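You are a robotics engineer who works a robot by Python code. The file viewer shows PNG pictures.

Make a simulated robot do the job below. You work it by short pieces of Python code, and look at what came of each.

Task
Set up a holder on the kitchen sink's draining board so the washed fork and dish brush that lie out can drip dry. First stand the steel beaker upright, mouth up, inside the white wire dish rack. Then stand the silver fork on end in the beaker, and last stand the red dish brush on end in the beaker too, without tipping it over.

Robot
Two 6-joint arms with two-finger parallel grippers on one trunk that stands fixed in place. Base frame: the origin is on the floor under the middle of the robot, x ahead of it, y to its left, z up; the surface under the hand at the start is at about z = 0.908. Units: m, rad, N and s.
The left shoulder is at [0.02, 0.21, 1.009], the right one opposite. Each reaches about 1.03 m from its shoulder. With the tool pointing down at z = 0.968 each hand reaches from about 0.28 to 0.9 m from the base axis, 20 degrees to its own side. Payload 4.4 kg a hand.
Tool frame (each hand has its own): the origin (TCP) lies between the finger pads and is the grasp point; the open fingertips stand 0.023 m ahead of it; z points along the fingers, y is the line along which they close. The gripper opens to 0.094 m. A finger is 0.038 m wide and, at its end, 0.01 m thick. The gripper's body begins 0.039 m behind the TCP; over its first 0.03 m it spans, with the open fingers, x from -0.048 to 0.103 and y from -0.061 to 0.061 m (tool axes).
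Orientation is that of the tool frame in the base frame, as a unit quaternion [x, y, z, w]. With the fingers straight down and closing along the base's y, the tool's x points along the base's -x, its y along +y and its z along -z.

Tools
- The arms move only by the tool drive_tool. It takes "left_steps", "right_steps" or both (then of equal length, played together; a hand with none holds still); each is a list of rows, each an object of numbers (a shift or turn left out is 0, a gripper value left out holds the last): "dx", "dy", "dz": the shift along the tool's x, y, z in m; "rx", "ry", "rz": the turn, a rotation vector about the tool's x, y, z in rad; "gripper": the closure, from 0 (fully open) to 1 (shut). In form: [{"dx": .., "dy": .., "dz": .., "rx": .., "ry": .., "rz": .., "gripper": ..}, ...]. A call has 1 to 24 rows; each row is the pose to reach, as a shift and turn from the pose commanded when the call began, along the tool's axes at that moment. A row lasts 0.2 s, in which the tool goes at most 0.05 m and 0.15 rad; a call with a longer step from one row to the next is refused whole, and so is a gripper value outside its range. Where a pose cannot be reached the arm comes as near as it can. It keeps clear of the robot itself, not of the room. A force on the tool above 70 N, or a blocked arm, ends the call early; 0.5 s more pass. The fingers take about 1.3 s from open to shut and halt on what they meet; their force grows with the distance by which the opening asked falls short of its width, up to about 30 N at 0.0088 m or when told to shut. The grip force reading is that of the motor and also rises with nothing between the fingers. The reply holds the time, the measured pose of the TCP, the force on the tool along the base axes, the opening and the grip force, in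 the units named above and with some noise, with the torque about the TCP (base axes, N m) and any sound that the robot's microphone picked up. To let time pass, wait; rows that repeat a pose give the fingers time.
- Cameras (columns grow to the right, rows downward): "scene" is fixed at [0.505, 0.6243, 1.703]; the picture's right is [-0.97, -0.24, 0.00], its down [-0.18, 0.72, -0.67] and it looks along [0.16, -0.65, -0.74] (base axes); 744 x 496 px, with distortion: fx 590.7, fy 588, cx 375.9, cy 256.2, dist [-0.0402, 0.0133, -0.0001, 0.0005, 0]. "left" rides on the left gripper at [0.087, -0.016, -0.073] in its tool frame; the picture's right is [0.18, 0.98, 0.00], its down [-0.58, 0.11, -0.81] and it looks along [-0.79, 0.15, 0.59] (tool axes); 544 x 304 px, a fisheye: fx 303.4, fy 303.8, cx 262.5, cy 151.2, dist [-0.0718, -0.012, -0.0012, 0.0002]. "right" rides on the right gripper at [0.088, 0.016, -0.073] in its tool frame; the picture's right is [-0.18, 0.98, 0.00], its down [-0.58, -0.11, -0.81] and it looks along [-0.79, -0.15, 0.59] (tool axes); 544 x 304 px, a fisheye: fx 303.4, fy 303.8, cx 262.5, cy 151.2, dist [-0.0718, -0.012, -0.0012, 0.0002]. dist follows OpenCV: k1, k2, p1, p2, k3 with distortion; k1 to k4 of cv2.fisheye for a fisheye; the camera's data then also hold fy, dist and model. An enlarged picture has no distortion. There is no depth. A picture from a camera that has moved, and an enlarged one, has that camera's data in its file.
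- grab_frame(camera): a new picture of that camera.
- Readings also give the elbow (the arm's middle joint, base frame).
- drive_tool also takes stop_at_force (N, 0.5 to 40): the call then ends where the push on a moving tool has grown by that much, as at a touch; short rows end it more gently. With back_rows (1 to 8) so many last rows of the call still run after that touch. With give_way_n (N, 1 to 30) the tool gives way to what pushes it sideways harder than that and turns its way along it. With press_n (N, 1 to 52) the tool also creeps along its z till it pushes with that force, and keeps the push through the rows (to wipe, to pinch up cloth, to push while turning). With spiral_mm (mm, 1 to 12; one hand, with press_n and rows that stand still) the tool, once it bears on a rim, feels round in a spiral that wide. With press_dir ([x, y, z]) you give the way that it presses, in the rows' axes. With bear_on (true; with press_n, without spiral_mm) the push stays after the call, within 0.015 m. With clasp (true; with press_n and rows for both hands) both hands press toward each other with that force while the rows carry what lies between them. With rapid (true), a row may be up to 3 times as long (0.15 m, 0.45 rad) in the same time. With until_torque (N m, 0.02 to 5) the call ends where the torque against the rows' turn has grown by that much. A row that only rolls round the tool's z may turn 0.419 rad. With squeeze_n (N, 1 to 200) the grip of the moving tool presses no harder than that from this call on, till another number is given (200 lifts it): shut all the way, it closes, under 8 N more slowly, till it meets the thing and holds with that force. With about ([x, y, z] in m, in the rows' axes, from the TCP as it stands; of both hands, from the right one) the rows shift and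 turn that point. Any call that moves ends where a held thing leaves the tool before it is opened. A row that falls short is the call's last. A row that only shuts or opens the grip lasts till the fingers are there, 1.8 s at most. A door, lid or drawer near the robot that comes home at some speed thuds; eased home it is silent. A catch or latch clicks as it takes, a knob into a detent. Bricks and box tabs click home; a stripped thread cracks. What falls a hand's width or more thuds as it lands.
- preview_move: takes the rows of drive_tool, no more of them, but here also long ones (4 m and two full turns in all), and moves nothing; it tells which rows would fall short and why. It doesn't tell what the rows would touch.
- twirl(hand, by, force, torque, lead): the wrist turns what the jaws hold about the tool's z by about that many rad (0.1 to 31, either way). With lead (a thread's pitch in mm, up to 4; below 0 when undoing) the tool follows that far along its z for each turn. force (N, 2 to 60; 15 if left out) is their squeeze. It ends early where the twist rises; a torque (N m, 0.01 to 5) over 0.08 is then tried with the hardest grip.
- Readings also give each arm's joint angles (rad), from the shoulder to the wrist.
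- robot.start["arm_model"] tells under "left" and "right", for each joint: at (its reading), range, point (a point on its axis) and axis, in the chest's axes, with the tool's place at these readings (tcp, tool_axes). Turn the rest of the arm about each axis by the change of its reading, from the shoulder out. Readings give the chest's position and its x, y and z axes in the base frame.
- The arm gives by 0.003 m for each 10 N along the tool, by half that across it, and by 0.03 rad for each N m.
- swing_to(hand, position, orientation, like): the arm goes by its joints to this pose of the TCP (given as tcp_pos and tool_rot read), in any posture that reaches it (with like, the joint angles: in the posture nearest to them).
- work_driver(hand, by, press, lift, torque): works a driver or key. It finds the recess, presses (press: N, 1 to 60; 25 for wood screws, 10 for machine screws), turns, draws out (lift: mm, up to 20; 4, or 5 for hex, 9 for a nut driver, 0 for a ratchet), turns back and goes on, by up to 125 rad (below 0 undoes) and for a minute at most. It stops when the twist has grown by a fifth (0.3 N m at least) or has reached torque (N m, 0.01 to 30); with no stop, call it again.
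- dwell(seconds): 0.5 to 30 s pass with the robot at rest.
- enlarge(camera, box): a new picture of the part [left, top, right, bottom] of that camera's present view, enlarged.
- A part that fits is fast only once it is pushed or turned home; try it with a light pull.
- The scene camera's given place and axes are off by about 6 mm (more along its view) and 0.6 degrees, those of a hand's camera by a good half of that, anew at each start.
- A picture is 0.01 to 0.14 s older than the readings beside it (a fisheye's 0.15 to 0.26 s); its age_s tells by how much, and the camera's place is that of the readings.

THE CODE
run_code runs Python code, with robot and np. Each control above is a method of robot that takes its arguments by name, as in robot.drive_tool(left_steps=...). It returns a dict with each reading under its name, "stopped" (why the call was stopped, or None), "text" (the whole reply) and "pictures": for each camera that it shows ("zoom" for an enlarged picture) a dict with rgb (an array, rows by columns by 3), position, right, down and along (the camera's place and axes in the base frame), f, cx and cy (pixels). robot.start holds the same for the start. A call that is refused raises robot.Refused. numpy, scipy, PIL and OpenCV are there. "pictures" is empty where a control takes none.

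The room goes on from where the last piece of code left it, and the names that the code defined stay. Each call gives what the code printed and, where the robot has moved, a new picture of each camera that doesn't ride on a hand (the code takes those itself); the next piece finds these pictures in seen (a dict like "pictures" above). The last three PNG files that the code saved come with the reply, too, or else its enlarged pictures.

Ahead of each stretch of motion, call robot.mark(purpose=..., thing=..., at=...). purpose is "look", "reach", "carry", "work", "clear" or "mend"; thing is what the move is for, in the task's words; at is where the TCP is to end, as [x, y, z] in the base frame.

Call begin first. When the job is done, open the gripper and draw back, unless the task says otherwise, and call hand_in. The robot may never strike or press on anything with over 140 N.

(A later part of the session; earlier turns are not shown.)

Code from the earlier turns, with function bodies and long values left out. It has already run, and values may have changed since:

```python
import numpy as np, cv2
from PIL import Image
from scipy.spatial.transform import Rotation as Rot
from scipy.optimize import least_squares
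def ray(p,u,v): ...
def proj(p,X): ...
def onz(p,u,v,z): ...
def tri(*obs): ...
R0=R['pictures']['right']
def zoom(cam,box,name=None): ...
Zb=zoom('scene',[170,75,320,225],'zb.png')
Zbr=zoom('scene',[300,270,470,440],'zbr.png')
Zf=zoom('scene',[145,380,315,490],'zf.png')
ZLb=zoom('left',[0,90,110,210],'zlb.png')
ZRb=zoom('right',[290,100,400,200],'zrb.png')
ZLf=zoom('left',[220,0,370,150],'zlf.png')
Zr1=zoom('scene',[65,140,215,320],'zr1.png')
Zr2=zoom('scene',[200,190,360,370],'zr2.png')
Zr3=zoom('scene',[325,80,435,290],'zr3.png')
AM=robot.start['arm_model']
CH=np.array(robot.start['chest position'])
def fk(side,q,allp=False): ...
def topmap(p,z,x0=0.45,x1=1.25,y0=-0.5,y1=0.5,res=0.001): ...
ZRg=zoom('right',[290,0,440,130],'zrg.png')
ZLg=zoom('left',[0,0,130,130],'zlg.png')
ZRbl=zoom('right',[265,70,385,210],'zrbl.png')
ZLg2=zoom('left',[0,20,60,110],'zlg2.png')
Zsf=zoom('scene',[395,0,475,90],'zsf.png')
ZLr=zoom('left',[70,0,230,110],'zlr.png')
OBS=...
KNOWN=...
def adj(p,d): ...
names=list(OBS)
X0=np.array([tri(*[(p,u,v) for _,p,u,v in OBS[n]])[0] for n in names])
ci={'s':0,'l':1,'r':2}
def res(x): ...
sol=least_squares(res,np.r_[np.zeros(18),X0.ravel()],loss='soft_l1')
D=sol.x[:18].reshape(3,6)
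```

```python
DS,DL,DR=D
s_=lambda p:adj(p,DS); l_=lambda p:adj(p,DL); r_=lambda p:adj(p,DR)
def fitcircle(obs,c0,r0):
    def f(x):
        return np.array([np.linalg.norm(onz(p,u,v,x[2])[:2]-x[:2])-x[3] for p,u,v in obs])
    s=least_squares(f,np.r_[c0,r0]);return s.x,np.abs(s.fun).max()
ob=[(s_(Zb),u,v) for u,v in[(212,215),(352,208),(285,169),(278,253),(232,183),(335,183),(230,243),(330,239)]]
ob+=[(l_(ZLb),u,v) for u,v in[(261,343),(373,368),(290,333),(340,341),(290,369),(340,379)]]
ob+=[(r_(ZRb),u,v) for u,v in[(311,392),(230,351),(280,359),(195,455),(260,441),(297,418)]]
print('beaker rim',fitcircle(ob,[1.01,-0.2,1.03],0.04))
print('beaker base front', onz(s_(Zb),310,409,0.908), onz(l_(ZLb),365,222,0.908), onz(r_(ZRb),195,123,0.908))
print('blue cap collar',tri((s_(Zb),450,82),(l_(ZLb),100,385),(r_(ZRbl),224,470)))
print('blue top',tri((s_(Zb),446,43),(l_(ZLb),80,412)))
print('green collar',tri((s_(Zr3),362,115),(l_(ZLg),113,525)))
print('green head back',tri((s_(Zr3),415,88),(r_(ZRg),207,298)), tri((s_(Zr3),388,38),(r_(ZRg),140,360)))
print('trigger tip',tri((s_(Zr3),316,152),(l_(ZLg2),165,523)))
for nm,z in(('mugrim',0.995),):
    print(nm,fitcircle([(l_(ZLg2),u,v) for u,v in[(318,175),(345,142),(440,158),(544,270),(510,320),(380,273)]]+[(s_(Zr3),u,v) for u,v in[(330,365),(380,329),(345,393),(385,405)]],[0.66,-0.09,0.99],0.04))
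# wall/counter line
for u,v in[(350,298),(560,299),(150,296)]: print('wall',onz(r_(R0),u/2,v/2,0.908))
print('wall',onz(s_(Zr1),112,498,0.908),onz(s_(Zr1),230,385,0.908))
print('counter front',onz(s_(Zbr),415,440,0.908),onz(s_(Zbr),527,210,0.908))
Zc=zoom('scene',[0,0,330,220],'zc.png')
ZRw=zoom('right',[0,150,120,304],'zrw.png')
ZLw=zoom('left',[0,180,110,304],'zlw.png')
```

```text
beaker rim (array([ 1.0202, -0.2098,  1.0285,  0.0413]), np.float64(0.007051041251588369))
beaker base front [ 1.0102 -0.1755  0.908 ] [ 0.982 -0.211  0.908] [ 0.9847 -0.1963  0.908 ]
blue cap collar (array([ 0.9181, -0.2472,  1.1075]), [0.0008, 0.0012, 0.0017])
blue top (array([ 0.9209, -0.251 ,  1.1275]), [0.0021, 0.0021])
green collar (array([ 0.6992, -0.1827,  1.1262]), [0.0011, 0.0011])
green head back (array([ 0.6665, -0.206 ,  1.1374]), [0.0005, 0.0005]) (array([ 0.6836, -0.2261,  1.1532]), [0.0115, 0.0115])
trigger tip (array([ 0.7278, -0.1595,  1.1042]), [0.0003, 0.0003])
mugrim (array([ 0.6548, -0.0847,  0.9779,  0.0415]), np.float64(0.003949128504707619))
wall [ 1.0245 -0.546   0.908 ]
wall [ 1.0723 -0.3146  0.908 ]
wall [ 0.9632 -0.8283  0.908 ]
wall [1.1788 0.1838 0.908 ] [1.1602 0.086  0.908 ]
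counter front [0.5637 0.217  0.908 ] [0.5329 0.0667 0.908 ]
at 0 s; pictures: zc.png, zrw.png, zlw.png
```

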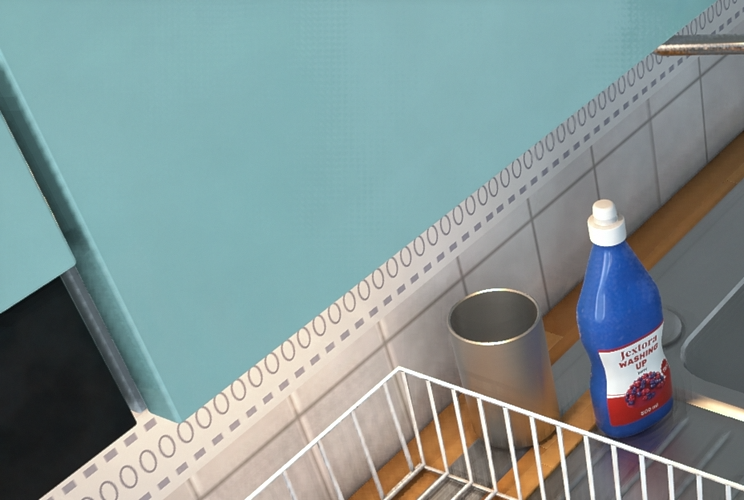

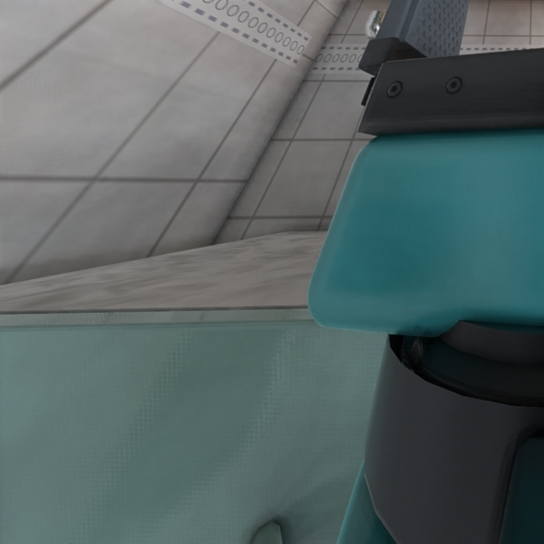

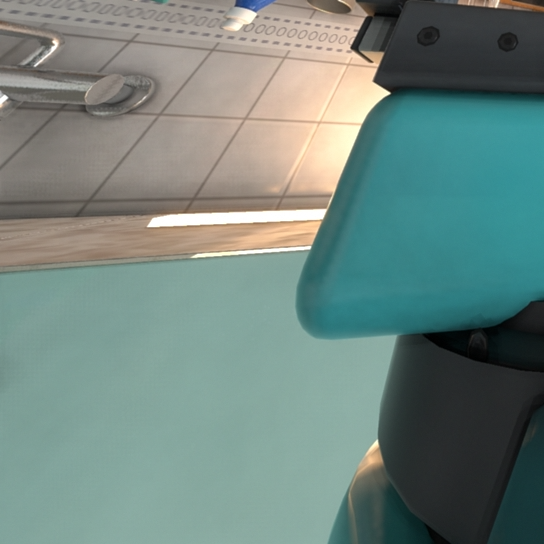

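```python
ang=np.radians(-11.7); nW=np.array([np.cos(ang),np.sin(ang),0]); tW=np.array([-np.sin(ang),np.cos(ang),0])
ob=[(s_(Zc),181,421),(s_(Zc),657,50),(l_(ZLw),0,272),(l_(ZLw),300,250),(r_(ZRw),0,326),(r_(ZRw),305,320)]
def f(x):
    r=[]
    for p,u,v in ob:
        o,d=ray(p,u,v); c=np.cross(d,tW); c/=np.linalg.norm(c); r.append((nW*x[0]+[0,0,x[1]]-o)@c)
    return np.array(r)
s=least_squares(f,[0.8,1.4]);print('cab n,z',s.x,s.fun)
print('cab corner',onz(s_(Zc),181,421,s.x[1]))
def draw(p,curves,name=None,scale=1):
    im=cv2.resize(p['rgb'],None,fx=scale,fy=scale,interpolation=cv2.INTER_CUBIC).copy()
    for c in curves:
        uv=(proj(p,c)+0.5)*scale-0.5
        for a in uv: cv2.circle(im,(int(round(a[0])),int(round(a[1]))),1,(255,0,255),-1)
    if name: Image.fromarray(im).save(name)
    return im
def circ(c,r,n=40):
    a=np.linspace(0,2*np.pi,n,endpoint=False);return np.stack([c[0]+r*np.cos(a),c[1]+r*np.sin(a),np.full(n,c[2])],1)
def fitrim(obs,x0):
    def f(x):
        r=[]
        for p,u,v in obs:
            uv=proj(p,circ(x[:3],x[3],720)); r.append(np.min(np.hypot(uv[:,0]-u,uv[:,1]-v))/p['f']*1000)
        return np.array(r)
    s=least_squares(f,x0,diff_step=1e-4,x_scale=0.01);return s.x,s.fun
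ob=[(s_(Zb),u,v) for u,v in[(212,215),(352,208),(285,169),(278,253),(232,183),(335,183),(230,243),(330,239)]]
ob+=[(l_(ZLb),u,v) for u,v in[(261,343),(373,368),(290,333),(340,341),(290,369),(340,379)]]
ob+=[(r_(ZRb),u,v) for u,v in[(311,392),(230,351),(280,359),(195,455),(260,441),(297,418)]]
bk,e=fitrim(ob,[1.018,-0.209,1.03,0.04]);print(bk,e)
cs=[circ(bk[:3],bk[3]),circ([bk[0],bk[1],0.908],0.037)]
a=draw(s_(Zb),cs);b=draw(l_(ZLb),cs);c=draw(r_(ZRb),cs)
Image.fromarray(np.hstack([a[:500,100:500],b[:500,150:450],c[:500,100:400]])).resize((1500,750)).save('o.png')
```

```text
cab n,z [0.7836 1.3577] [-0.0011  0.0006  0.0015  0.0014 -0.0017 -0.0009]
cab corner [0.8624 0.2918 1.3577]
[ 1.0195 -0.2078  1.0291  0.04  ] [1.0511 1.4069 2.1932 1.1209 2.6928 0.4783 2.5161 0.7672 3.0321 2.6588
 1.8253 6.2094 2.5188 1.1342 0.2281 0.3132 0.1816 2.3756 1.2058 0.3086]
at 0 s; pictures: o.png
```

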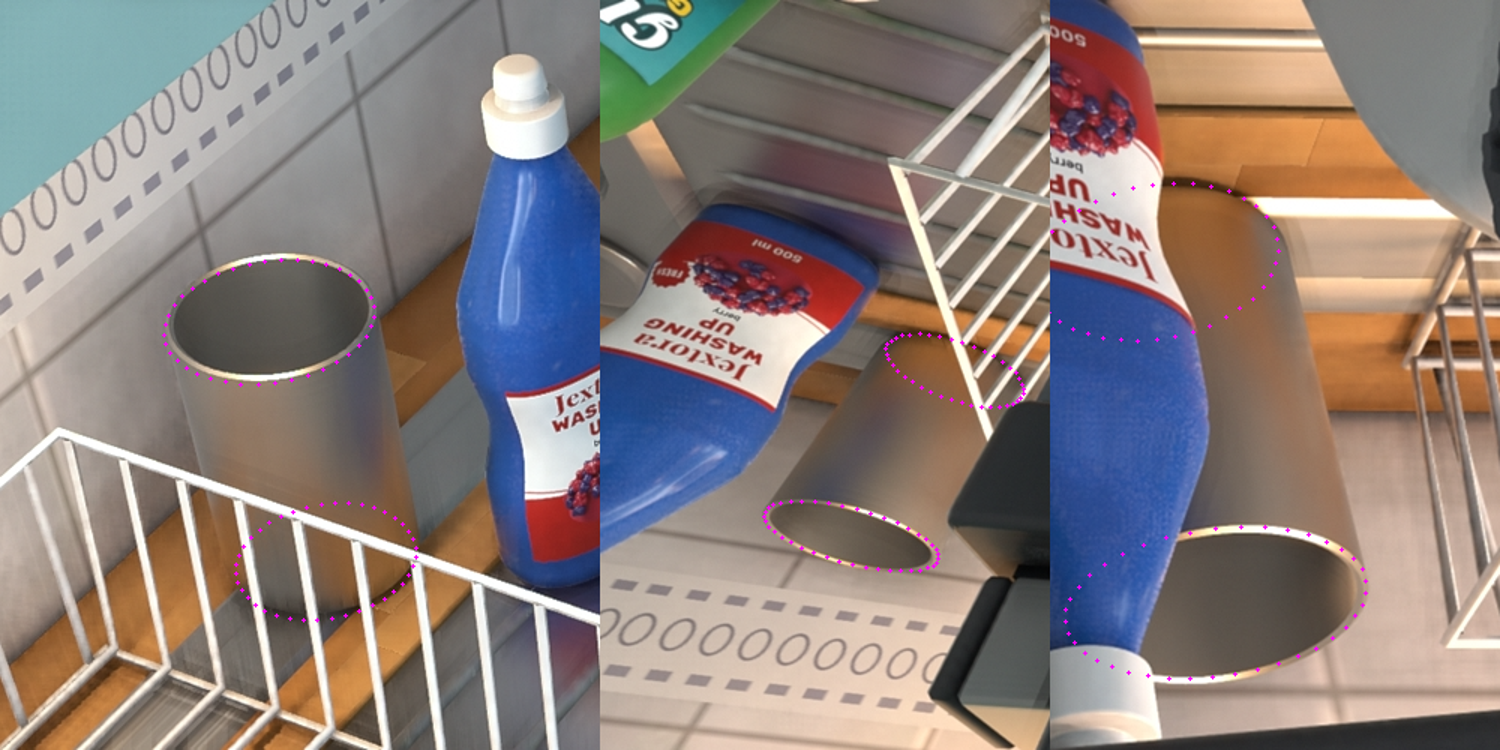

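```python
Zh=zoom('scene',[370,190,580,350],'zh.png')
Zw=zoom('scene',[380,55,640,260],'zw.png')
Zt=zoom('scene',[270,0,520,100],'zt.png')
print(proj(s_(Zw),[[0.5362,0.215,1.4054],[0.5362,0.215,1.3354],[0.4,0.2408,1.4335]]))
print(proj(s_(Zh),[[0.5361,0.2156,1.2275],[0.5361,0.2156,1.2275+.039],[0.5361,0.2156,1.2275+.069],[0.4487,0.1983,1.3003]]))
```

```text
[[231.4019 223.7587]
 [213.0505 372.4447]
 [668.65   265.0581]]
[[249.5704 289.0353]
 [259.1095 211.8076]
 [267.0962 147.1479]
 [555.497  149.1826]]
at 0 s; pictures: zh.png, zw.png, zt.png
```

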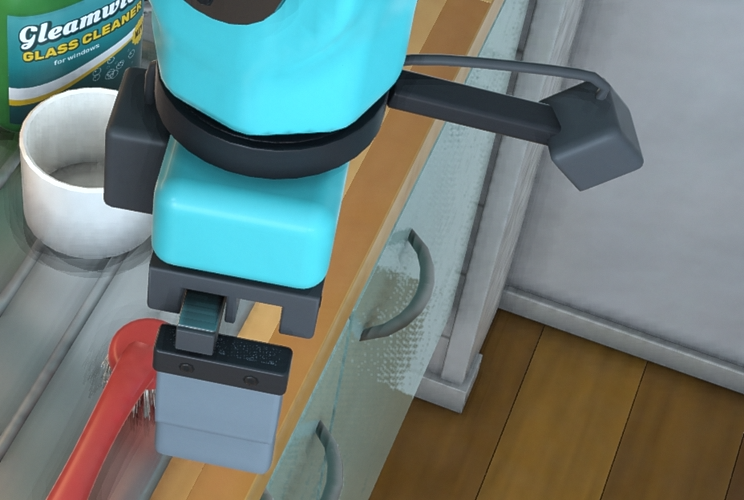

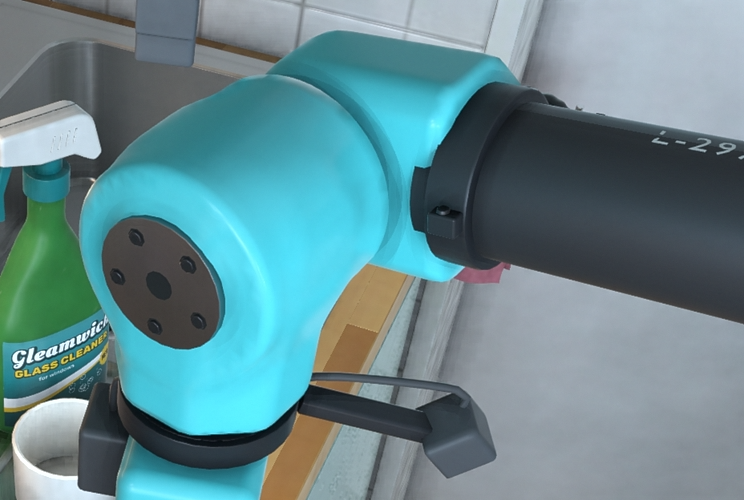

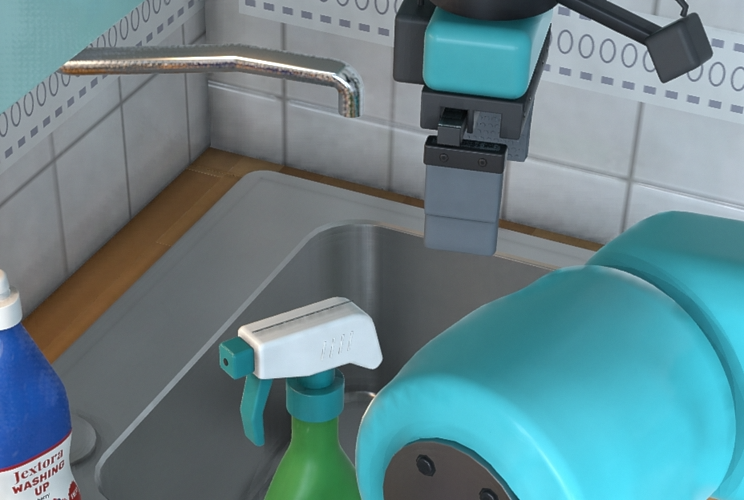

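```python
def shifted(p,t):
    q=dict(p);q['position']=p['position']-np.array(t);return q
A=shifted(s_(Zh),[0.5361,0.2156,1.2275]);B=shifted(s_(Zsf),[0.6276,-0.2694,1.2325])
for n,a,b in[('box bl',(107,205),(194,127)),('box tl',(107,145),(196,40)),('cy bl',(155,255),(250,138)),('cy br',(322,288),(430,160)),('rail bl',(149,303),(244,214)),('rail br',(313,338),(426,236)),('hold tl',(158,352),(250,250)),('hold br',(285,396),(394,298)),('tipL',(158,453),(251,435)),('tipR',(268,473),(378,449)),('carr',(176,348),(274,241))]:
    X,e=tri((A,*a),(B,*b));print(n,'tool',X*[-1,1,-1],e)
W=np.array([0.5362,0.215,1.4054]);ax=np.array(AM['left']['axis'][5]);fa=np.array(AM['left']['axis'][4])
def linedist(p,u,v,P,a):
    o,d=ray(p,u,v);c=np.cross(d,a);c/=np.linalg.norm(c)
    st=np.linalg.lstsq(np.stack([a,-d],1),o-P,rcond=None)[0]
    return round(float((o-P)@c),4),round(float(st[0]),4)
Z=s_(Zw)
print('cap',linedist(Z,158,285,W,ax))
for uv in[(81,225),(120,155),(200,98),(265,76),(386,200),(350,280),(320,35),(300,48)]: print('motor',uv,linedist(Z,*uv,W,ax))
for uv in[(600,110),(600,283),(740,145),(740,320),(520,86),(480,268),(340,32),(490,56),(440,280)]: print('fore',uv,linedist(Z,*uv,W,fa))
for uv in[(117,390),(312,375),(118,415),(298,420)]: print('hand',uv,linedist(Z,*uv,W,np.array([0,0,-1.])))
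print('spout tip',tri((s_(Zt),349,115),(l_(ZLw),25,65)))
for n in(0.75,0.8,0.85): 
    o,d=ray(s_(Zt),349,115);print(o+d*(n-o@nW)/(d@nW))
o,d=ray(l_(ZLw),122,95);print('tap wall mount',o+d*(1.115-o@nW)/(d@nW))
o,d=ray(r_(R0),180/2,345/2);print('tap wall mount r',o+d*(1.115-o@nW)/(d@nW))
```

```text
box bl tool [-0.0472  0.017  -0.0476] [0.0, 0.0]
box tl tool [-0.0485  0.0131 -0.0707] [0.0001, 0.0001]
cy bl tool [-0.0261  0.0446 -0.0598] [0.0001, 0.0001]
cy br tool [ 0.0246  0.0458 -0.0603] [0.0004, 0.0004]
rail bl tool [-0.0266  0.0459 -0.0384] [0.0003, 0.0003]
rail br tool [ 0.0252  0.0483 -0.0396] [0.0003, 0.0003]
hold tl tool [-0.0206  0.0635 -0.0373] [0.0004, 0.0004]
hold br tool [ 0.0199  0.0638 -0.0287] [0.0001, 0.0001]
tipL tool [-0.0186  0.0587  0.0219] [0.0, 0.0]
tipR tool [0.0183 0.0579 0.0214] [0.0003, 0.0003]
carr tool [-0.0147  0.0629 -0.0404] [0.0002, 0.0002]
cap (-0.0009, 0.0428)
motor (81, 225) (0.0299, 0.0551)
motor (120, 155) (0.0412, 0.0256)
motor (200, 98) (0.0417, -0.0196)
motor (265, 76) (0.0349, -0.0538)
motor (386, 200) (-0.0286, -0.0668)
motor (350, 280) (-0.042, -0.0243)
motor (320, 35) (0.0355, -0.0907)
motor (300, 48) (0.0358, -0.0775)
fore (600, 110) (-0.0585, 0.1146)
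fore (600, 283) (-0.0112, 0.1284)
fore (740, 145) (-0.0561, 0.1545)
fore (740, 320) (-0.0108, 0.1686)
fore (520, 86) (-0.0612, 0.0894)
fore (480, 268) (-0.0067, 0.0916)
fore (340, 32) (-0.0679, 0.0262)
fore (490, 56) (-0.0681, 0.0783)
fore (440, 280) (-0.0, 0.0802)
hand (117, 390) (0.0365, 0.0819)
hand (312, 375) (-0.037, 0.0627)
hand (118, 415) (0.0355, 0.0956)
hand (298, 420) (-0.035, 0.087)
spout tip (array([ 0.7009, -0.1755,  1.2649]), [0.0331, 0.0331])
[ 0.7065 -0.2869  1.2404]
[ 0.733  -0.4054  1.1798]
[ 0.7595 -0.524   1.1192]
tap wall mount [ 1.0476 -0.4395  1.2049]
tap wall mount r [ 0.9824 -0.7544  0.9775]
at 0 s; pictures: none, as the robot has not moved
```

```python
ZLt=zoom('left',[0,100,8,260],'zlt.png')
ZLt2=zoom('left',[0,215,50,304],'zlt2.png')
ZRt=zoom('right',[40,130,130,260],'zrt.png')
for z in(ZLt,ZLt2,ZRt): print(z['rgb'].shape,{k:v for k,v in z.items() if k in('f','cx','cy')})
```

```text
(544, 544, 3) {'f': 600.2, 'cx': 1113.4, 'cy': 161.5}
(544, 544, 3) {'f': 291.3, 'cx': 624.4, 'cy': -80.9}
(544, 544, 3) {'f': 888.7, 'cx': 956.2, 'cy': 81.8}
at 0 s; pictures: zlt.png, zlt2.png, zrt.png
```

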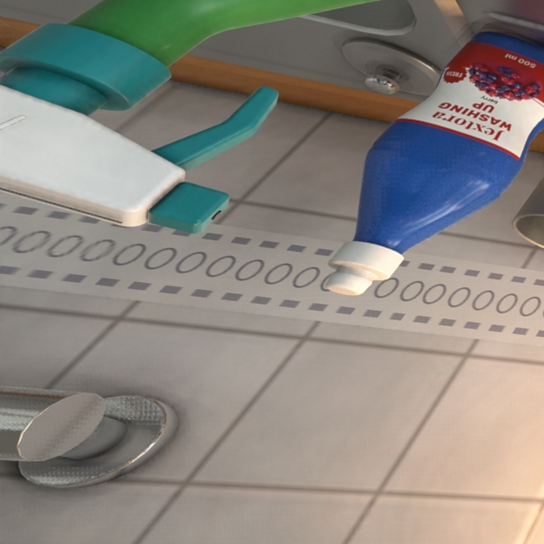

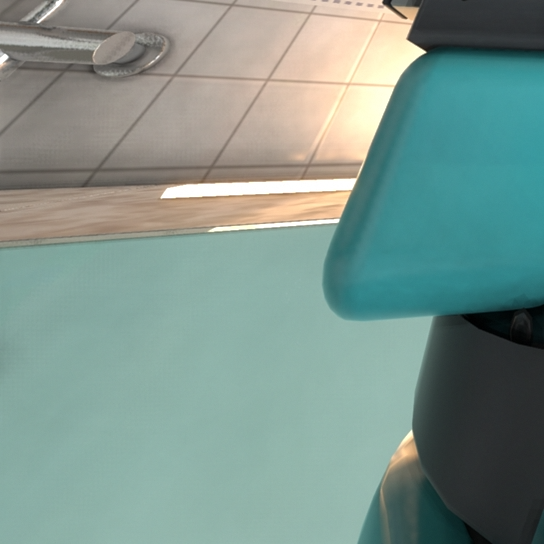

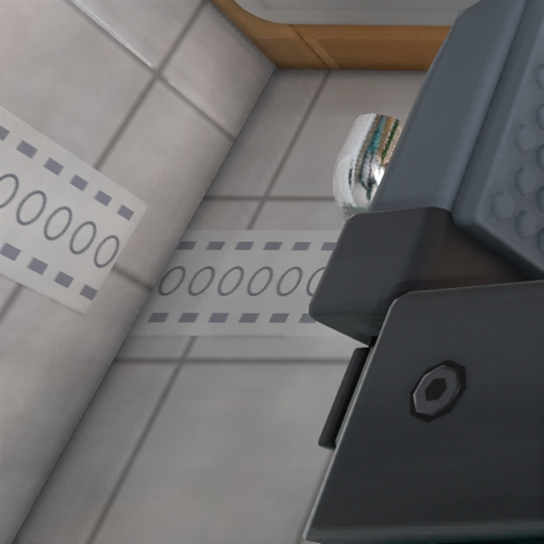

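```python
print('spout tip',tri((s_(Zt),349,115),(r_(ZRt),380,118)))
print('nozzle',tri((s_(Zt),226,361),(l_(ZLt),219,214)),'trigger',tri((s_(Zt),257,443),(l_(ZLt),268,92)))
def lathe(c,e1,prof,dz=0.005,n=36):
    e1=np.array(e1,float);e1/=np.linalg.norm(e1);e2=np.array([-e1[1],e1[0]]);prof=np.array(prof);P=[]
    a=np.linspace(0,2*np.pi,n,endpoint=False)
    for z in np.r_[np.arange(prof[0,0],prof[-1,0],dz),prof[-1,0]]:
        A_,B_=np.interp(z,prof[:,0],prof[:,1]),np.interp(z,prof[:,0],prof[:,2])
        xy=np.array(c[:2])+np.outer(A_*np.cos(a),e1)+np.outer(B_*np.sin(a),e2);P.append(np.c_[xy,np.full(n,z)])
    return np.vstack(P)
def seg(a,b,d=0.004):
    a,b=np.array(a,float),np.array(b,float);n=max(2,int(np.linalg.norm(b-a)/d)+1);return a+np.outer(np.linspace(0,1,n),b-a)
def boxpts(c,e1,r1,r2,rz,d=0.005):
    e1=np.r_[e1[:2],0];e1=e1/np.linalg.norm(e1);e2=np.array([-e1[1],e1[0],0]);P=[]
    g=lambda r:np.linspace(r[0],r[1],max(2,int((r[1]-r[0])/d)+1))
    for i,a in enumerate(g(r1)):
        for b in r2:
            for z in g(rz):P.append(np.r_[c[:2],0]+a*e1+b*e2+[0,0,z])
    return np.array(P)
BLUEPROF=[(0.908,.038,.022),(0.93,.042,.024),(0.98,.036,.022),(1.02,.043,.025),(1.04,.04,.023),(1.092,.015,.014),(1.095,.0155,.0155),(1.112,.0155,.0155),(1.113,.01,.01),(1.13,.009,.009)]
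bc=np.array([0.919,-0.249]);be=[0.524,0.851]
BLUE=lathe(bc,be,BLUEPROF)
gc=np.array([0.699,-0.184]);ge=np.array([0.70,0.71])
GREEN=np.vstack([lathe(gc,ge,[(0.908,.05,.026),(1.02,.053,.027),(1.04,.048,.026),(1.09,.018,.016),(1.11,.015,.015),(1.112,.018,.018),(1.135,.018,.018)]),boxpts(gc,ge,(-0.042,0.056),(-.012,.012),(1.135,1.166)),boxpts(gc,ge,(0.03,0.042),(-.005,.005),(1.10,1.135))])
ims=[draw(s_(Zr3),[BLUE[::7],GREEN[::7]]),draw(l_(ZLt),[BLUE[::7],GREEN[::7]]),draw(r_(ZRg),[BLUE[::7],GREEN[::5]]),draw(r_(ZRbl),[BLUE[::5]])]
Image.fromarray(np.hstack([ims[0][:500,:500],ims[1][:500]])).save('o1.png');Image.fromarray(np.hstack(ims[2:])).save('o2.png')
```

```text
spout tip (array([ 0.7533, -0.4973,  1.1316]), [0.0011, 0.0011])
nozzle (array([ 0.7407, -0.1457,  1.1649]), [0.0008, 0.0008]) trigger (array([ 0.7269, -0.1564,  1.1069]), [0.0003, 0.0003])
at 0 s; pictures: o1.png, o2.png
```

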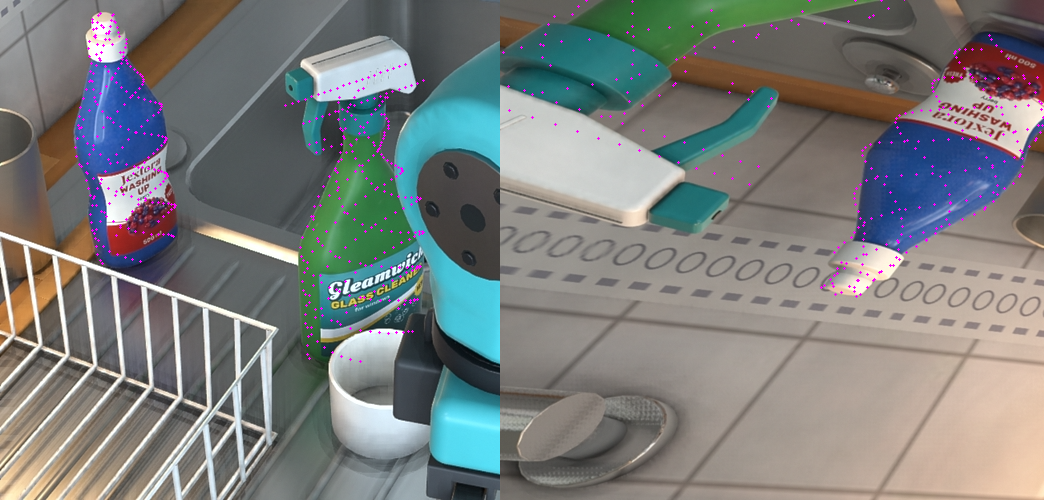

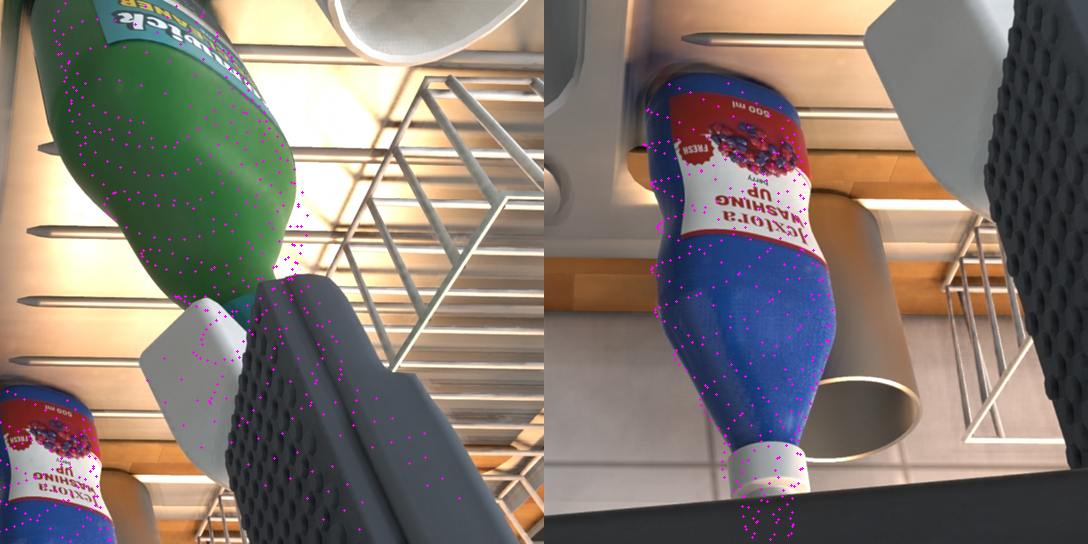

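```python
def lathe(c,e1,prof,dz=0.005,n=36,ex=2.0):
    e1=np.array(e1,float);e1/=np.linalg.norm(e1);e2=np.array([-e1[1],e1[0]]);prof=np.array(prof);P=[]
    a=np.linspace(0,2*np.pi,n,endpoint=False);ca=np.sign(np.cos(a))*np.abs(np.cos(a))**(2/ex);sa=np.sign(np.sin(a))*np.abs(np.sin(a))**(2/ex)
    for z in np.r_[np.arange(prof[0,0],prof[-1,0],dz),prof[-1,0]]:
        A_,B_=np.interp(z,prof[:,0],prof[:,1]),np.interp(z,prof[:,0],prof[:,2])
        xy=np.array(c[:2])+np.outer(A_*ca,e1)+np.outer(B_*sa,e2);P.append(np.c_[xy,np.full(n,z)])
    return np.vstack(P)
bc=np.array([0.920,-0.248]);BLUE=lathe(bc,be,BLUEPROF,dz=0.006,n=28,ex=2.3)
gc=np.array([0.698,-0.186])
GREEN=np.vstack([lathe(gc,ge,[(0.908,.052,.027),(1.02,.054,.028),(1.045,.05,.027),(1.09,.019,.017),(1.11,.016,.016),(1.112,.019,.019),(1.14,.019,.019)],dz=0.006,n=32,ex=2.8),boxpts(gc,ge,(-0.042,0.06),(-.013,0,.013),(1.135,1.182),0.007),boxpts(gc,ge,(0.03,0.045),(-.005,.005),(1.10,1.135))])
MUG=lathe([0.655,-0.085],[1,0],[(0.908,.041,.041),(0.98,.041,.041)],dz=0.012)
nt=lambda n,t,z:n*nW+t*tW+np.array([0,0,z])
cNRt,cNLt,cFRt=np.array([0.7331,-0.0645,1.0168]),np.array([0.7835,0.1709,1.0164]),np.array([1.0765,-0.1383,1.0165]);cFLt=cNLt+cFRt-cNRt
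cNRb,cNLb=np.array([0.736,-0.0539,0.9135]),np.array([0.781,0.1607,0.9134]);cFRb=cNRb+(cFRt-cNRt)*0.99;cFLb=cNLb+(cFRt-cNRt)*0.99
RACK=[]
for (a,b,c,d) in[(cNRt,cNLt,cNRb,cNLb),(cNRt,cFRt,cNRb,cFRb),(cNLt,cFLt,cNLb,cFLb),(cFRt,cFLt,cFRb,cFLb)]:
    RACK.append(seg(a+[0,0,.002],b+[0,0,.002],0.006))
    for h in np.linspace(0.15,1,6): RACK.append(seg(a+(c-a)*h,b+(d-b)*h,0.015))
RACK=np.vstack(RACK)
tip=np.array([0.7533,-0.4973,1.1316]);TAP=np.vstack([seg(tip,tip+[0,0,0.035]),seg(tip+[0,0,.035],tip+nW*0.3+[0,0,0.05]),seg(nt(1.06,-0.19,1.205),nt(1.06,-0.45,1.205))])
BEAK=lathe(bk[:2],[1,0],[(0.91,.038,.038),(1.03,.04,.04)],dz=0.01)
def sd_cap(P,a,b,r):
    ab=b-a;t=np.clip((P-a)@ab/(ab@ab),0,1);return np.linalg.norm(P-a-np.outer(t,ab),axis=1)-r
def sd_cyl(P,a,b,r):
    Ln=np.linalg.norm(b-a);u=(b-a)/Ln;t=(P-a)@u;rad=np.linalg.norm(P-a-np.outer(t,u),axis=1)
    d=np.stack([rad-r,np.abs(t-Ln/2)-Ln/2],1);return np.minimum(d.max(1),0)+np.linalg.norm(np.maximum(d,0),axis=1)
def sd_box(Q,lo,hi):
    lo,hi=np.array(lo),np.array(hi);d=np.abs(Q-(lo+hi)/2)-(hi-lo)/2;return np.minimum(d.max(1),0)+np.linalg.norm(np.maximum(d,0),axis=1)
def armgeo(side,q):
    t,Rt,pts,Ts=fk(side,q,True);m=AM[side]
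    f0=np.array(m['axis'][4]);p0=np.array(m['point'][4]);W0=np.array(m['point'][5]);Wp0=p0+f0*((W0-p0)@f0)
    Wp=(Ts[4]@np.r_[Wp0,1])[:3]+CH;W=pts[5];fd=Wp-pts[4];fd/=np.linalg.norm(fd);ax=(W-Wp)/np.linalg.norm(W-Wp)
    return dict(t=t,R=Rt,sh=pts[1],el=pts[3],f0=pts[4],Wp=Wp,W=W,fd=fd,ax=ax)
def armdist(side,g,P,w=0.094,fingers=True):
    Q=(P-g['t'])@g['R'];sy=-1 if side=='left' else 1
    d={'upper':sd_cap(P,g['sh'],g['el'],0.06),'elbow':sd_cap(P,g['f0']-0.12*g['fd'],g['f0']+0.03*g['fd'],0.05),
     'fore':sd_cap(P,g['f0'],g['Wp'],0.028),'brk':sd_cap(P,g['Wp']-0.06*g['fd'],g['Wp'],0.042),
     'motor':sd_cyl(P,g['Wp'],g['W']+0.043*g['ax'],0.042),'neck':sd_cyl(Q,np.array([0,0,-.177]),np.array([0,0,-.078]),0.038),
     'body':sd_box(Q,[-.027,-.048,-.09],[.027,.048,-.038]),'box':sd_box(Q,[-.049,-.018,-.078],[-.02,.018,-.046]),
     'cam':sd_cap(Q,np.array([.03,0,-.095]),np.array([.088,.016*sy,-.082]),0.021)}
    if fingers:
        Qa=Q.copy();Qa[:,1]=np.abs(Qa[:,1])
        d['fing']=np.minimum(sd_box(Qa,[-.019,w/2,-.005],[.019,w/2+.012,.023]),sd_box(Qa,[-.021,w/2,-.043],[.021,w/2+.017,0]))
    return {k:v.min() for k,v in d.items()}
def extremes(side,g,w=0.094):
    # spheres for plane checks
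    T=lambda v:g['t']+g['R']@np.array(v);sy=-1 if side=='left' else 1
    S=[(g['Wp'],.042),(g['Wp']-.06*g['fd'],.042),(g['f0'],.05),((g['f0']+g['Wp'])/2,.028),(T([.088,.016*sy,-.082]),.022),(T([0,0,-.12]),.038)]
    u=np.cross(g['ax'],g['R'][:,2]);u/=np.linalg.norm(u)
    for a in np.linspace(0,2*np.pi,8,endpoint=False): S.append((g['W']+.035*g['ax']+.034*(np.cos(a)*u+np.sin(a)*g['R'][:,2]),.008))
    for x in(-1,1):
        for y in(-1,1): S+=[(T([.027*x,.048*y,-.038]),0),(T([.019*x,(w/2+.012)*y,.023]),0),(T([.021*x,(w/2+.017)*y,-.04]),0)]
    S+=[(T([-.049,y,z]),0) for y in(-.018,.018) for z in(-.046,-.078)]
    return S
def planes(side,g,w=0.094):
    S=extremes(side,g,w);C=np.array([s[0] for s in S]);r=np.array([s[1] for s in S]);n=C@nW
    cab=np.linalg.norm(np.maximum(np.stack([0.784-n,1.357-C[:,2]],1),0),axis=1)-r
    top=np.linalg.norm(np.maximum(np.stack([0.508-n,C[:,2]-0.911],1),0),axis=1)-r
    return {'cab':cab.min(),'wall':(1.113-n-r).min(),'top':top.min()}
JI=[0,1,3,4,5,6]
def ik(side,p,Rt,q0,it=60):
    q=np.array(q0,float);m=AM[side];lo=np.array(m['range'])[:,0];hi=np.array(m['range'])[:,1]
    for _ in range(it):
        t,Rc,pts,Ts=fk(side,q,True);e=np.r_[p-t,0.2*Rot.from_matrix(Rt@Rc.T).as_rotvec()]
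        if np.linalg.norm(e)<2e-5:break
        J=np.zeros((6,6))
        for k,i in enumerate(JI):
            a=Ts[i][:3,:3]@np.array(m['axis'][i]);J[:3,k]=np.cross(a,t-pts[i]);J[3:,k]=0.2*a
        dq=J.T@np.linalg.solve(J@J.T+(1e-5+0.05*(e@e))*np.eye(6),e);dq*=min(1,0.4/np.abs(dq).max())
        q[JI]+=dq;q=np.clip(q,lo,hi)
    return q,np.linalg.norm(e)
def ori(yaw,pitch,up=1,roll=0):
    y,p=np.radians([yaw,pitch]);z=np.array([np.cos(p)*np.cos(y),np.cos(p)*np.sin(y),-np.sin(p)]);x=up*np.array([np.sin(p)*np.cos(y),np.sin(p)*np.sin(y),np.cos(p)])
    return np.stack([x,np.cross(z,x),z],1)@Rot.from_rotvec([0,0,np.radians(roll)]).as_matrix()
def allik(side,p,Rt,n=0):
    out=[]
    for q4 in(-2.4,-1.2,0,1.2,2.4):
        for q5 in(-0.8,0.8):
            q0=np.array([0,1.1,0,0.8,q4,q5,0.]);t,Rc=fk(side,q0);q0[6]=0
            best=min(np.linspace(-2.8,2.8,8),key=lambda a:np.linalg.norm(Rot.from_matrix(Rt@fk(side,np.r_[q0[:6],a])[1].T).as_rotvec()));q0[6]=best
            q,e=ik(side,p,Rt,q0,40)
            if e<3e-4 and not any(np.abs(q-o).max()<0.05 for o in out):out.append(q)
    return out
import time;t0=time.time()
ENV={'blue':BLUE,'green':GREEN,'rack':RACK,'mug':MUG,'tap':TAP}
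def report(side,q,env,w=0.094):
    g=armgeo(side,q);o={}
    for k,P in env.items():
        d=armdist(side,g,P,w);kk=min(d,key=d.get);o[k]=(round(d[kk]*1000),kk)
    for k,v in planes(side,g,w).items():o[k]=(round(v*1000),'')
    return o
for yaw in(-45,-35,-25,0,25,35):
  for pitch in(10,25):
    Rt=ori(yaw,pitch);d=Rt[:,2].copy();d[2]=0;d/=np.linalg.norm(d)
    p=np.array([bk[0],bk[1],1.02])-0.012*d
    for q in allik('right',p,Rt):
        r=report('right',q,ENV);print(yaw,pitch,q.round(2),{k:v for k,v in r.items() if k in('blue','green','rack')})
print(time.time()-t0)
```

```text
-35 10 [-0.11  1.46  0.    0.41 -1.92  0.8  -1.4 ] {'blue': (-8, 'fing'), 'green': (-20, 'fore'), 'rack': (-31, 'motor')}
-35 10 [-0.11  1.51  0.    0.31 -1.87  0.79 -1.47] {'blue': (-8, 'fing'), 'green': (-15, 'fore'), 'rack': (-33, 'motor')}
-25 10 [-0.06  1.29  0.    0.75 -2.21  0.67 -1.11] {'blue': (-12, 'body'), 'green': (-27, 'fore'), 'rack': (6, 'fing')}
-25 10 [-0.11  1.37  0.    0.23  1.56 -0.58  1.28] {'blue': (-12, 'body'), 'green': (-26, 'fore'), 'rack': (-3, 'motor')}
-25 25 [-0.12  1.32  0.    0.6  -1.58  0.64 -1.68] {'blue': (-10, 'body'), 'green': (-19, 'fore'), 'rack': (-12, 'brk')}
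0 10 [-0.01  1.21  0.    0.51  1.68 -0.07  1.12] {'blue': (-24, 'body'), 'green': (-4, 'fore'), 'rack': (20, 'fing')}
0 25 [-0.02  1.17  0.    0.85 -1.81  0.17 -1.64] {'blue': (-25, 'body'), 'green': (-13, 'fore'), 'rack': (20, 'fing')}
0 25 [ 0.04  1.24  0.    0.45  2.78 -0.3   0.01] {'blue': (-25, 'body'), 'green': (25, 'elbow'), 'rack': (20, 'fing')}
25 10 [ 0.05  1.21  0.    0.81 -1.3  -0.4  -2.32] {'blue': (-35, 'neck'), 'green': (10, 'fore'), 'rack': (26, 'fing')}
25 10 [0.02 1.3  0.   0.28 0.87 0.47 1.88] {'blue': (-35, 'neck'), 'green': (10, 'elbow'), 'rack': (26, 'fing')}
35 10 [ 0.12  1.36  0.    0.46 -1.86 -0.63 -1.79] {'blue': (-36, 'neck'), 'green': (32, 'elbow'), 'rack': (31, 'fing')}
35 10 [ 0.13  1.42  0.    0.31 -1.96 -0.67 -1.67] {'blue': (-36, 'neck'), 'green': (28, 'elbow'), 'rack': (31, 'fing')}
6.423257827758789
at 0 s; pictures: none, as the robot has not moved
```

```python
def rimpose(yaw,pitch,chord=0.044,up=1,sidesgn=1):
    Rt=ori(yaw,pitch,up);th=np.radians(pitch);d=np.array([np.cos(np.radians(yaw)),np.sin(np.radians(yaw)),0]);l=np.array([-d[1],d[0],0])
    h=chord/(1/np.tan(th)+np.tan(th));ac=(h/np.tan(th)-h*np.tan(th))/2
    al=ac-0.023*np.cos(th)+0.019*np.sin(th);z=1.03-h+0.023*np.sin(th)+0.019*np.cos(th)
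    return np.array([bk[0],bk[1],z])+al*d+sidesgn*0.035*l,Rt,h
t0=time.time()
for yaw in(-25,-15,-5,5):
  for pitch in(18,25,32):
    p,Rt,h=rimpose(yaw,pitch)
    for q in allik('right',p,Rt):
        r=report('right',q,ENV,w=0.03);print(yaw,pitch,round(h,3),q.round(2),{k:v for k,v in r.items() if k in('blue','green','rack')})
print(time.time()-t0)
```

```text
-15 18 0.013 [-0.12  1.41  0.    0.39 -1.57  0.46 -1.81] {'blue': (12, 'body'), 'green': (-17, 'fore'), 'rack': (-19, 'brk')}
-5 18 0.013 [-0.06  1.26  0.    0.7  -1.99  0.27 -1.43] {'blue': (0, 'body'), 'green': (-27, 'fore'), 'rack': (11, 'body')}
-5 25 0.017 [-0.13  1.31  0.    0.53 -1.22  0.36 -2.18] {'blue': (3, 'body'), 'green': (-15, 'fore'), 'rack': (10, 'brk')}
5 18 0.013 [ 0.    1.22  0.    0.7  -2.44  0.04 -1.06] {'blue': (-7, 'body'), 'green': (1, 'fore'), 'rack': (15, 'fing')}
5 25 0.017 [-0.12  1.25  0.    0.61 -0.88  0.24 -2.58] {'blue': (-5, 'body'), 'green': (-25, 'fore'), 'rack': (16, 'fing')}
6.4770448207855225
at 0 s; pictures: none, as the robot has not moved
```

```python
def fmt(r,keys=None): return ' '.join('%s:%d%s'%(k,v[0],'('+v[1]+')' if v[1] else '') for k,v in r.items() if (keys is None and v[0]<60) or (keys and k in keys))
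def blue_at(c,dyaw=0,dz=0):
    Rm=Rot.from_euler('z',dyaw,degrees=True).as_matrix();return (BLUE-np.r_[bc,0])@Rm.T+np.r_[c,dz]
envB=dict(ENV);envB['blue']=blue_at([0.824,-0.15],30)
qs=np.array([0.05,1.21,0,0.81,-2.0,-0.5,-1.5])
for yaw in(12,18,24,30):
  for pitch in(15,20,25,30):
    Rt=ori(yaw,pitch);d=Rt[:,2].copy();d[2]=0;d/=np.linalg.norm(d)
    p=np.array([bk[0],bk[1],1.015])-0.009*d
    q,e=ik('right',p,Rt,qs,200)
    print(yaw,pitch,round(e*1000,1),q.round(2),fmt(report('right',q,envB)))
```

```text
12 15 0.0 [-0.05  1.2   0.    0.77 -0.55 -0.09 -2.97] blue:-40(brk) green:-28(fore) rack:20(fing) wall:32
12 20 0.0 [-0.04  1.19  0.    0.8  -0.95 -0.04 -2.58] blue:-41(brk) green:-22(fore) rack:19(fing) wall:31
12 25 0.0 [ 0.08  1.24  0.    0.59 -2.7  -0.25 -0.87] blue:23(motor) green:44(elbow) rack:18(fing) wall:31
12 30 32.4 [ 0.08  1.34  0.    0.27 -2.86 -0.52 -0.57] blue:28(motor) green:35(elbow) rack:17(fing) wall:31
18 15 0.0 [ 0.    1.19  0.    0.83 -1.14 -0.22 -2.44] blue:-18(brk) green:-8(fore) rack:21(fing) wall:28
18 20 0.0 [ 0.04  1.2   0.    0.8  -1.65 -0.19 -1.94] blue:10(brk) green:12(fore) rack:20(fing) wall:27
18 25 0.0 [ 0.09  1.26  0.    0.56 -2.51 -0.34 -1.1 ] blue:43(motor) green:44(elbow) rack:19(fing) wall:26
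18 30 10.1 [ 0.1   1.33  0.    0.32 -2.84 -0.55 -0.77] blue:37(motor) green:41(elbow) rack:20(fing) wall:31
24 15 0.0 [ 0.06  1.22  0.    0.77 -1.55 -0.34 -2.08] blue:23(brk) green:16(fore) rack:23(fing) wall:23 top:48
24 20 0.0 [ 0.09  1.25  0.    0.66 -2.01 -0.36 -1.63] blue:51(motor) green:37(fore) rack:22(fing) wall:23 top:56
24 25 1.6 [ 0.11  1.39  0.    0.24 -2.59 -0.59 -1.04] blue:57(motor) green:32(elbow) rack:21(fing) wall:24
24 30 13.0 [ 0.11  1.5   0.    0.03 -2.84 -0.83 -0.79] blue:21(motor) green:17(elbow) rack:16(fing) wall:49 top:12
30 15 0.0 [ 0.1   1.29  0.    0.59 -1.88 -0.49 -1.78] green:33(elbow) rack:25(fing) wall:20 top:41
30 20 2.8 [ 0.13  1.43  0.    0.21 -2.38 -0.65 -1.26] green:32(elbow) rack:25(fing) wall:23 top:58
30 25 55.1 [ 0.13  1.36  0.    0.31 -2.51 -0.64 -1.16] green:43(elbow) rack:27(fing) wall:27
30 30 29.0 [ 0.12  1.39  0.    0.19 -2.7  -0.76 -0.99] blue:59(body) green:43(elbow) rack:29(fing) wall:37
at 0 s; pictures: none, as the robot has not moved
```

```python
wn=[onz(s_(Zr2),u,v,0.9135) for u,v in[(535,204),(494,184),(459,172),(424,159),(391,147),(358,135),(326,123),(295,111),(263,98),(231,87),(199,76),(168,65),(139,54),(110,43)]]
print(np.array([[w@nW,w@tW] for w in wn]).T)
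from scipy.spatial.transform import Slerp, RotationSpline
from scipy.interpolate import CubicSpline, PchipInterpolator
def path(way,vmax=0.03,wmax=0.11,ease=True,n=None):
    # way: list of (pos,R); smooth curve through them, sampled to rows
    P=np.array([w[0] for w in way],float);Rs=Rot.from_matrix([w[1] for w in way])
    rv=(Rs*Rs[0].inv()).as_rotvec()
    dl=np.maximum(np.linalg.norm(np.diff(P,axis=0),axis=1)/vmax,(Rs[1:]*Rs[:-1].inv()).magnitude()/wmax);s=np.r_[0,np.cumsum(np.maximum(dl,1e-3))]
    f=PchipInterpolator(s,np.c_[P,rv]) if len(way)>2 else (lambda u:np.stack([np.interp(u,s,c) for c in np.c_[P,rv].T],1))
    u=np.linspace(0,s[-1],600);X=f(u);Rr=Rot.from_rotvec(X[:,3:])*Rs[0]
    c=np.r_[0,np.cumsum(np.maximum(np.linalg.norm(np.diff(X[:,:3],axis=0),axis=1)/vmax,(Rr[1:]*Rr[:-1].inv()).magnitude()/wmax))]
    N=n or max(2,int(np.ceil(c[-1]+(2 if ease else 0))));tt=np.arange(1,N+1)/N
    if ease:
        a=min(0.5,2/N);v=1/(1-a);tt=np.where(tt<a,v*tt**2/(2*a),np.where(tt>1-a,1-v*(1-tt)**2/(2*a),v*(tt-a/2)))
    X=f(np.interp(tt*c[-1],c,u));Rr=(Rot.from_rotvec(X[:,3:])*Rs[0]).as_matrix()
    return [(X[i,:3],Rr[i]) for i in range(N)]
def check(side,poses,q,env,w=0.094,held=None,verbose=True):
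    worst={}
    for i,(p,Rt) in enumerate(poses):
        q2,e=ik(side,p,Rt,q,100);dq=np.abs(q2-q).max();q=q2
        r=report(side,q,env,w)
        if held is not None:
            H=held@Rt.T+p
            for k,P in env.items():
                from scipy.spatial import cKDTree
                r['H-'+k]=(round(cKDTree(P).query(H)[0].min()*1000),'')
            r['H-cab']=(round(np.linalg.norm(np.maximum(np.stack([0.784-H@nW,1.357-H[:,2]],1),0),axis=1).min()*1000),'')
        for k,v in r.items():
            if k not in worst or v[0]<worst[k][0]:worst[k]=v
        if verbose:print(i,p.round(3),'e%.1f'%(e*1000),'dq%.2f'%dq,q[JI].round(2),fmt(r))
    print('WORST',fmt(worst));return q
hd=lambda yaw:np.array([np.cos(np.radians(yaw)),np.sin(np.radians(yaw)),0])
Gb=(np.r_[bc,1.116],ori(30,38));Gb0=(Gb[0]-0.06*Gb[1][:,2],Gb[1])
park=np.array([0.824,-0.15]);Pk=(np.r_[park,1.116],ori(55,38))
q,e=ik('right',*Gb0,np.array([0.1,1,0,0.8,-2.3,-0.6,-1.2]),200);print(q,e);qG0=q.copy()
q=check('right',path([Gb0,Gb]),q,ENV,w=0.07)
envN={k:v for k,v in ENV.items() if k!='blue'};envN['beak']=BEAK
held=(BLUE-Gb[0])@Gb[1]
q=check('right',path([Gb,(Gb[0]+[-.004,.004,.02],Gb[1]),(Pk[0]+[.004,-.004,.02],Pk[1]),Pk]),q,envN,w=0.031,held=held)
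```

```text
[[0.7311 0.7639 0.7902 0.8172 0.843  0.8691 0.895  0.9206 0.9478 0.9741
  1.0009 1.0273 1.0529 1.0787]
 [0.0968 0.0929 0.0935 0.0934 0.0934 0.0935 0.0933 0.0927 0.0917 0.0922
  0.0928 0.0931 0.0928 0.0925]]
[ 0.1372  0.7873  0.      1.0207 -2.7067 -0.6374 -1.0617] 9.03842442577806e-06
0 [ 0.882 -0.27   1.15 ] e0.0 dq0.01 [ 0.14  0.8   1.01 -2.71 -0.64 -1.06] blue:33(fing) cab:42
1 [ 0.893 -0.264  1.141] e0.0 dq0.04 [ 0.13  0.83  0.97 -2.72 -0.64 -1.05] blue:25(fing) cab:51
2 [ 0.906 -0.256  1.128] e0.0 dq0.06 [ 0.12  0.88  0.9  -2.73 -0.65 -1.03] blue:19(fing)
3 [ 0.917 -0.25   1.119] e0.0 dq0.05 [ 0.12  0.92  0.85 -2.74 -0.67 -1.01] blue:19(fing)
4 [ 0.92  -0.248  1.116] e0.0 dq0.02 [ 0.12  0.94  0.83 -2.75 -0.67 -1.01] blue:18(fing)
WORST blue:18(fing) cab:42
0 [ 0.919 -0.247  1.123] e0.0 dq0.01 [ 0.12  0.93  0.82 -2.76 -0.68 -0.99] H-beak:31
1 [ 0.911 -0.239  1.136] e0.0 dq0.04 [ 0.1   0.9   0.85 -2.76 -0.68 -0.99] cab:56 H-beak:38
2 [ 0.891 -0.218  1.136] e0.0 dq0.14 [ 0.09  0.85  0.97 -2.67 -0.68 -1.13] cab:56 H-beak:59
3 [ 0.872 -0.199  1.136] e0.0 dq0.12 [ 0.08  0.82  1.05 -2.6  -0.71 -1.25] cab:57
4 [ 0.853 -0.18   1.136] e0.0 dq0.11 [ 0.07  0.8   1.12 -2.55 -0.75 -1.36] green:48(body) cab:56 H-rack:48
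5 [ 0.833 -0.159  1.136] e0.0 dq0.09 [ 0.05  0.77  1.18 -2.52 -0.78 -1.45] green:24(body) cab:56 H-rack:32
6 [ 0.825 -0.151  1.123] e0.0 dq0.07 [ 0.04  0.76  1.25 -2.49 -0.75 -1.5 ] green:13(body) H-green:56 H-rack:23
7 [ 0.824 -0.15   1.116] e0.0 dq0.02 [ 0.05  0.76  1.27 -2.47 -0.73 -1.52] green:12(body) H-green:55 H-rack:22
WORST green:12(body) cab:56 H-green:55 H-rack:22 H-beak:31
at 0 s; pictures: none, as the robot has not moved
```

```python
Gk=(np.array([bk[0],bk[1],1.015])-0.011*hd(21),ori(21,23))
qk,e=ik('right',*Gk,qs,300);print(qk,e,fmt(report('right',qk,envN)))
for gy,gp in((35,30),(35,35),(40,33)):
    q,e=ik('right',np.r_[bc,1.116],ori(gy,gp),qG0,200);print('grasp',gy,gp,round(e*1000,1),q.round(2),fmt(report('right',q,ENV,0.06)))
for pn,pt in((0.8375,0.02),(0.85,0.02),(0.882,0.02),(0.882,0.025)):
  for py in(50,60,70):
    c=nt(pn,pt,1.116);q,e=ik('right',c,ori(py,33),np.array([0.05,0.76,0,1.27,-2.47,-0.73,-1.52]),200)
    Bp=blue_at(c[:2],py-35)
    from scipy.spatial import cKDTree
    print(pn,pt,c.round(3),py,round(e*1000,1),q[JI].round(2),fmt(report('right',q,envN,0.06)),'| rack',round(cKDTree(RACK).query(Bp)[0].min()*1000),'| beakergrasp',fmt(report('right',qk,{'blue':Bp}),['blue']))
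```

```text
[ 0.0885  1.2343  0.      0.6566 -2.2218 -0.3211 -1.4102] 1.3255370892116615e-06 green:43(fore) rack:22(fing) beak:5(body) wall:26
grasp 35 30 0.0 [ 0.13  0.91  0.    0.97 -2.38 -0.6  -1.39] blue:14(fing)
grasp 35 35 0.0 [ 0.13  0.94  0.    0.85 -2.6  -0.69 -1.19] blue:14(fing)
grasp 40 33 0.0 [ 0.14  0.96  0.    0.82 -2.51 -0.76 -1.31] blue:14(fing)
0.8375 0.02 [ 0.824 -0.15   1.116] 50 0.0 [ 0.04  0.73  1.39 -2.25 -0.59 -1.68] green:8(body) | rack 22 | beakergrasp blue:53(motor)
0.8375 0.02 [ 0.824 -0.15   1.116] 60 0.0 [ 0.06  0.78  1.27 -2.33 -0.8  -1.69] green:16(body) | rack 22 | beakergrasp blue:51(motor)
0.8375 0.02 [ 0.824 -0.15   1.116] 70 0.0 [ 0.08  0.84  1.13 -2.4  -1.01 -1.71] green:22(body) | rack 23 | beakergrasp blue:51(motor)
0.85 0.02 [ 0.836 -0.153  1.116] 50 0.0 [ 0.04  0.76  1.33 -2.28 -0.62 -1.64] green:19(body) | rack 22 | beakergrasp blue:48(motor)
0.85 0.02 [ 0.836 -0.153  1.116] 60 0.0 [ 0.06  0.81  1.2  -2.36 -0.83 -1.66] green:28(body) | rack 22 | beakergrasp blue:46(motor)
0.85 0.02 [ 0.836 -0.153  1.116] 70 0.0 [ 0.08  0.88  1.05 -2.42 -1.05 -1.68] green:34(body) | rack 23 | beakergrasp blue:46(motor)
0.882 0.02 [ 0.868 -0.159  1.116] 50 0.0 [ 0.05  0.84  1.15 -2.37 -0.69 -1.53] green:45(brk) | rack 22 | beakergrasp blue:26(body)
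0.882 0.02 [ 0.868 -0.159  1.116] 60 0.0 [ 0.07  0.91  1.   -2.42 -0.92 -1.57] green:58(body) | rack 22 | beakergrasp blue:23(body)
0.882 0.02 [ 0.868 -0.159  1.116] 70 0.0 [ 0.09  1.    0.79 -2.46 -1.16 -1.59]  | rack 23 | beakergrasp blue:20(body)
0.882 0.025 [ 0.869 -0.154  1.116] 50 0.0 [ 0.05  0.85  1.14 -2.37 -0.69 -1.53] green:41(brk) | rack 17 | beakergrasp blue:28(body)
0.882 0.025 [ 0.869 -0.154  1.116] 60 0.0 [ 0.07  0.91  0.99 -2.42 -0.91 -1.56] green:56(body) | rack 17 | beakergrasp blue:25(body)
0.882 0.025 [ 0.869 -0.154  1.116] 70 0.0 [ 0.08  1.    0.78 -2.46 -1.15 -1.58]  | rack 18 | beakergrasp blue:22(body)
at 0 s; pictures: none, as the robot has not moved
```

```python
for nm,p,u,v in[('ribA',r_(ZRbl),110,38),('ribA2',r_(ZRbl),300,42),('ribB',r_(ZRbl),300,114),('wood0',r_(ZRbl),300,150),('wood1',r_(ZRbl),300,196),('basefront',r_(ZRbl),150,70),('r3',r_(ZRg),19,300),('r4',r_(ZRg),28,231),('r5',r_(ZRg),39,148),('r2',r_(ZRg),10,361)]:
    X=onz(p,u,v,0.905);print(nm,X,round(X@nW,4),round(X@tW,4))
print('rib ends',tri((s_(Zb),572,363),(r_(ZRg),10,361)),tri((s_(Zb),633,383),(r_(ZRg),19,300)),tri((s_(Zb),697,402),(r_(ZRg),28,231)))
Zq=zoom('scene',[245,160,345,230],'zq.png')
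c=nt(0.882,0.02,0);c2=nt(0.8375,0.02,0)
Image.fromarray(draw(s_(Zq),[BLUE[:28],BLUE[-28:],blue_at(c[:2],15)[:28],blue_at(c2[:2],30)[:28]])).save('o.png')
ZRq=zoom('right',[275,60,345,120],'zrq.png')
```

```text
ribA [ 0.866 -0.275  0.905] 0.9038 -0.0937
ribA2 [ 0.8853 -0.1883  0.905 ] 0.9051 -0.0048
ribB [ 0.9315 -0.1876  0.905 ] 0.9502 0.0052
wood0 [ 0.9573 -0.1873  0.905 ] 0.9753 0.0107
wood1 [ 0.9932 -0.1868  0.905 ] 1.0104 0.0185
basefront [ 0.8887 -0.2586  0.905 ] 0.9227 -0.073
r3 [ 0.8247 -0.2517  0.905 ] 0.8586 -0.0792
r4 [ 0.7812 -0.2425  0.905 ] 0.8141 -0.079
r5 [ 0.7371 -0.2331  0.905 ] 0.7691 -0.0787
r2 [ 0.8696 -0.2619  0.905 ] 0.9046 -0.0801
rib ends (array([ 0.8707, -0.2618,  0.9032]), [0.0003, 0.0003]) (array([ 0.8265, -0.2518,  0.9035]), [0.0006, 0.0006]) (array([ 0.782 , -0.2426,  0.9051]), [0.0008, 0.0008])
at 0 s; pictures: zq.png, o.png, zrq.png
```

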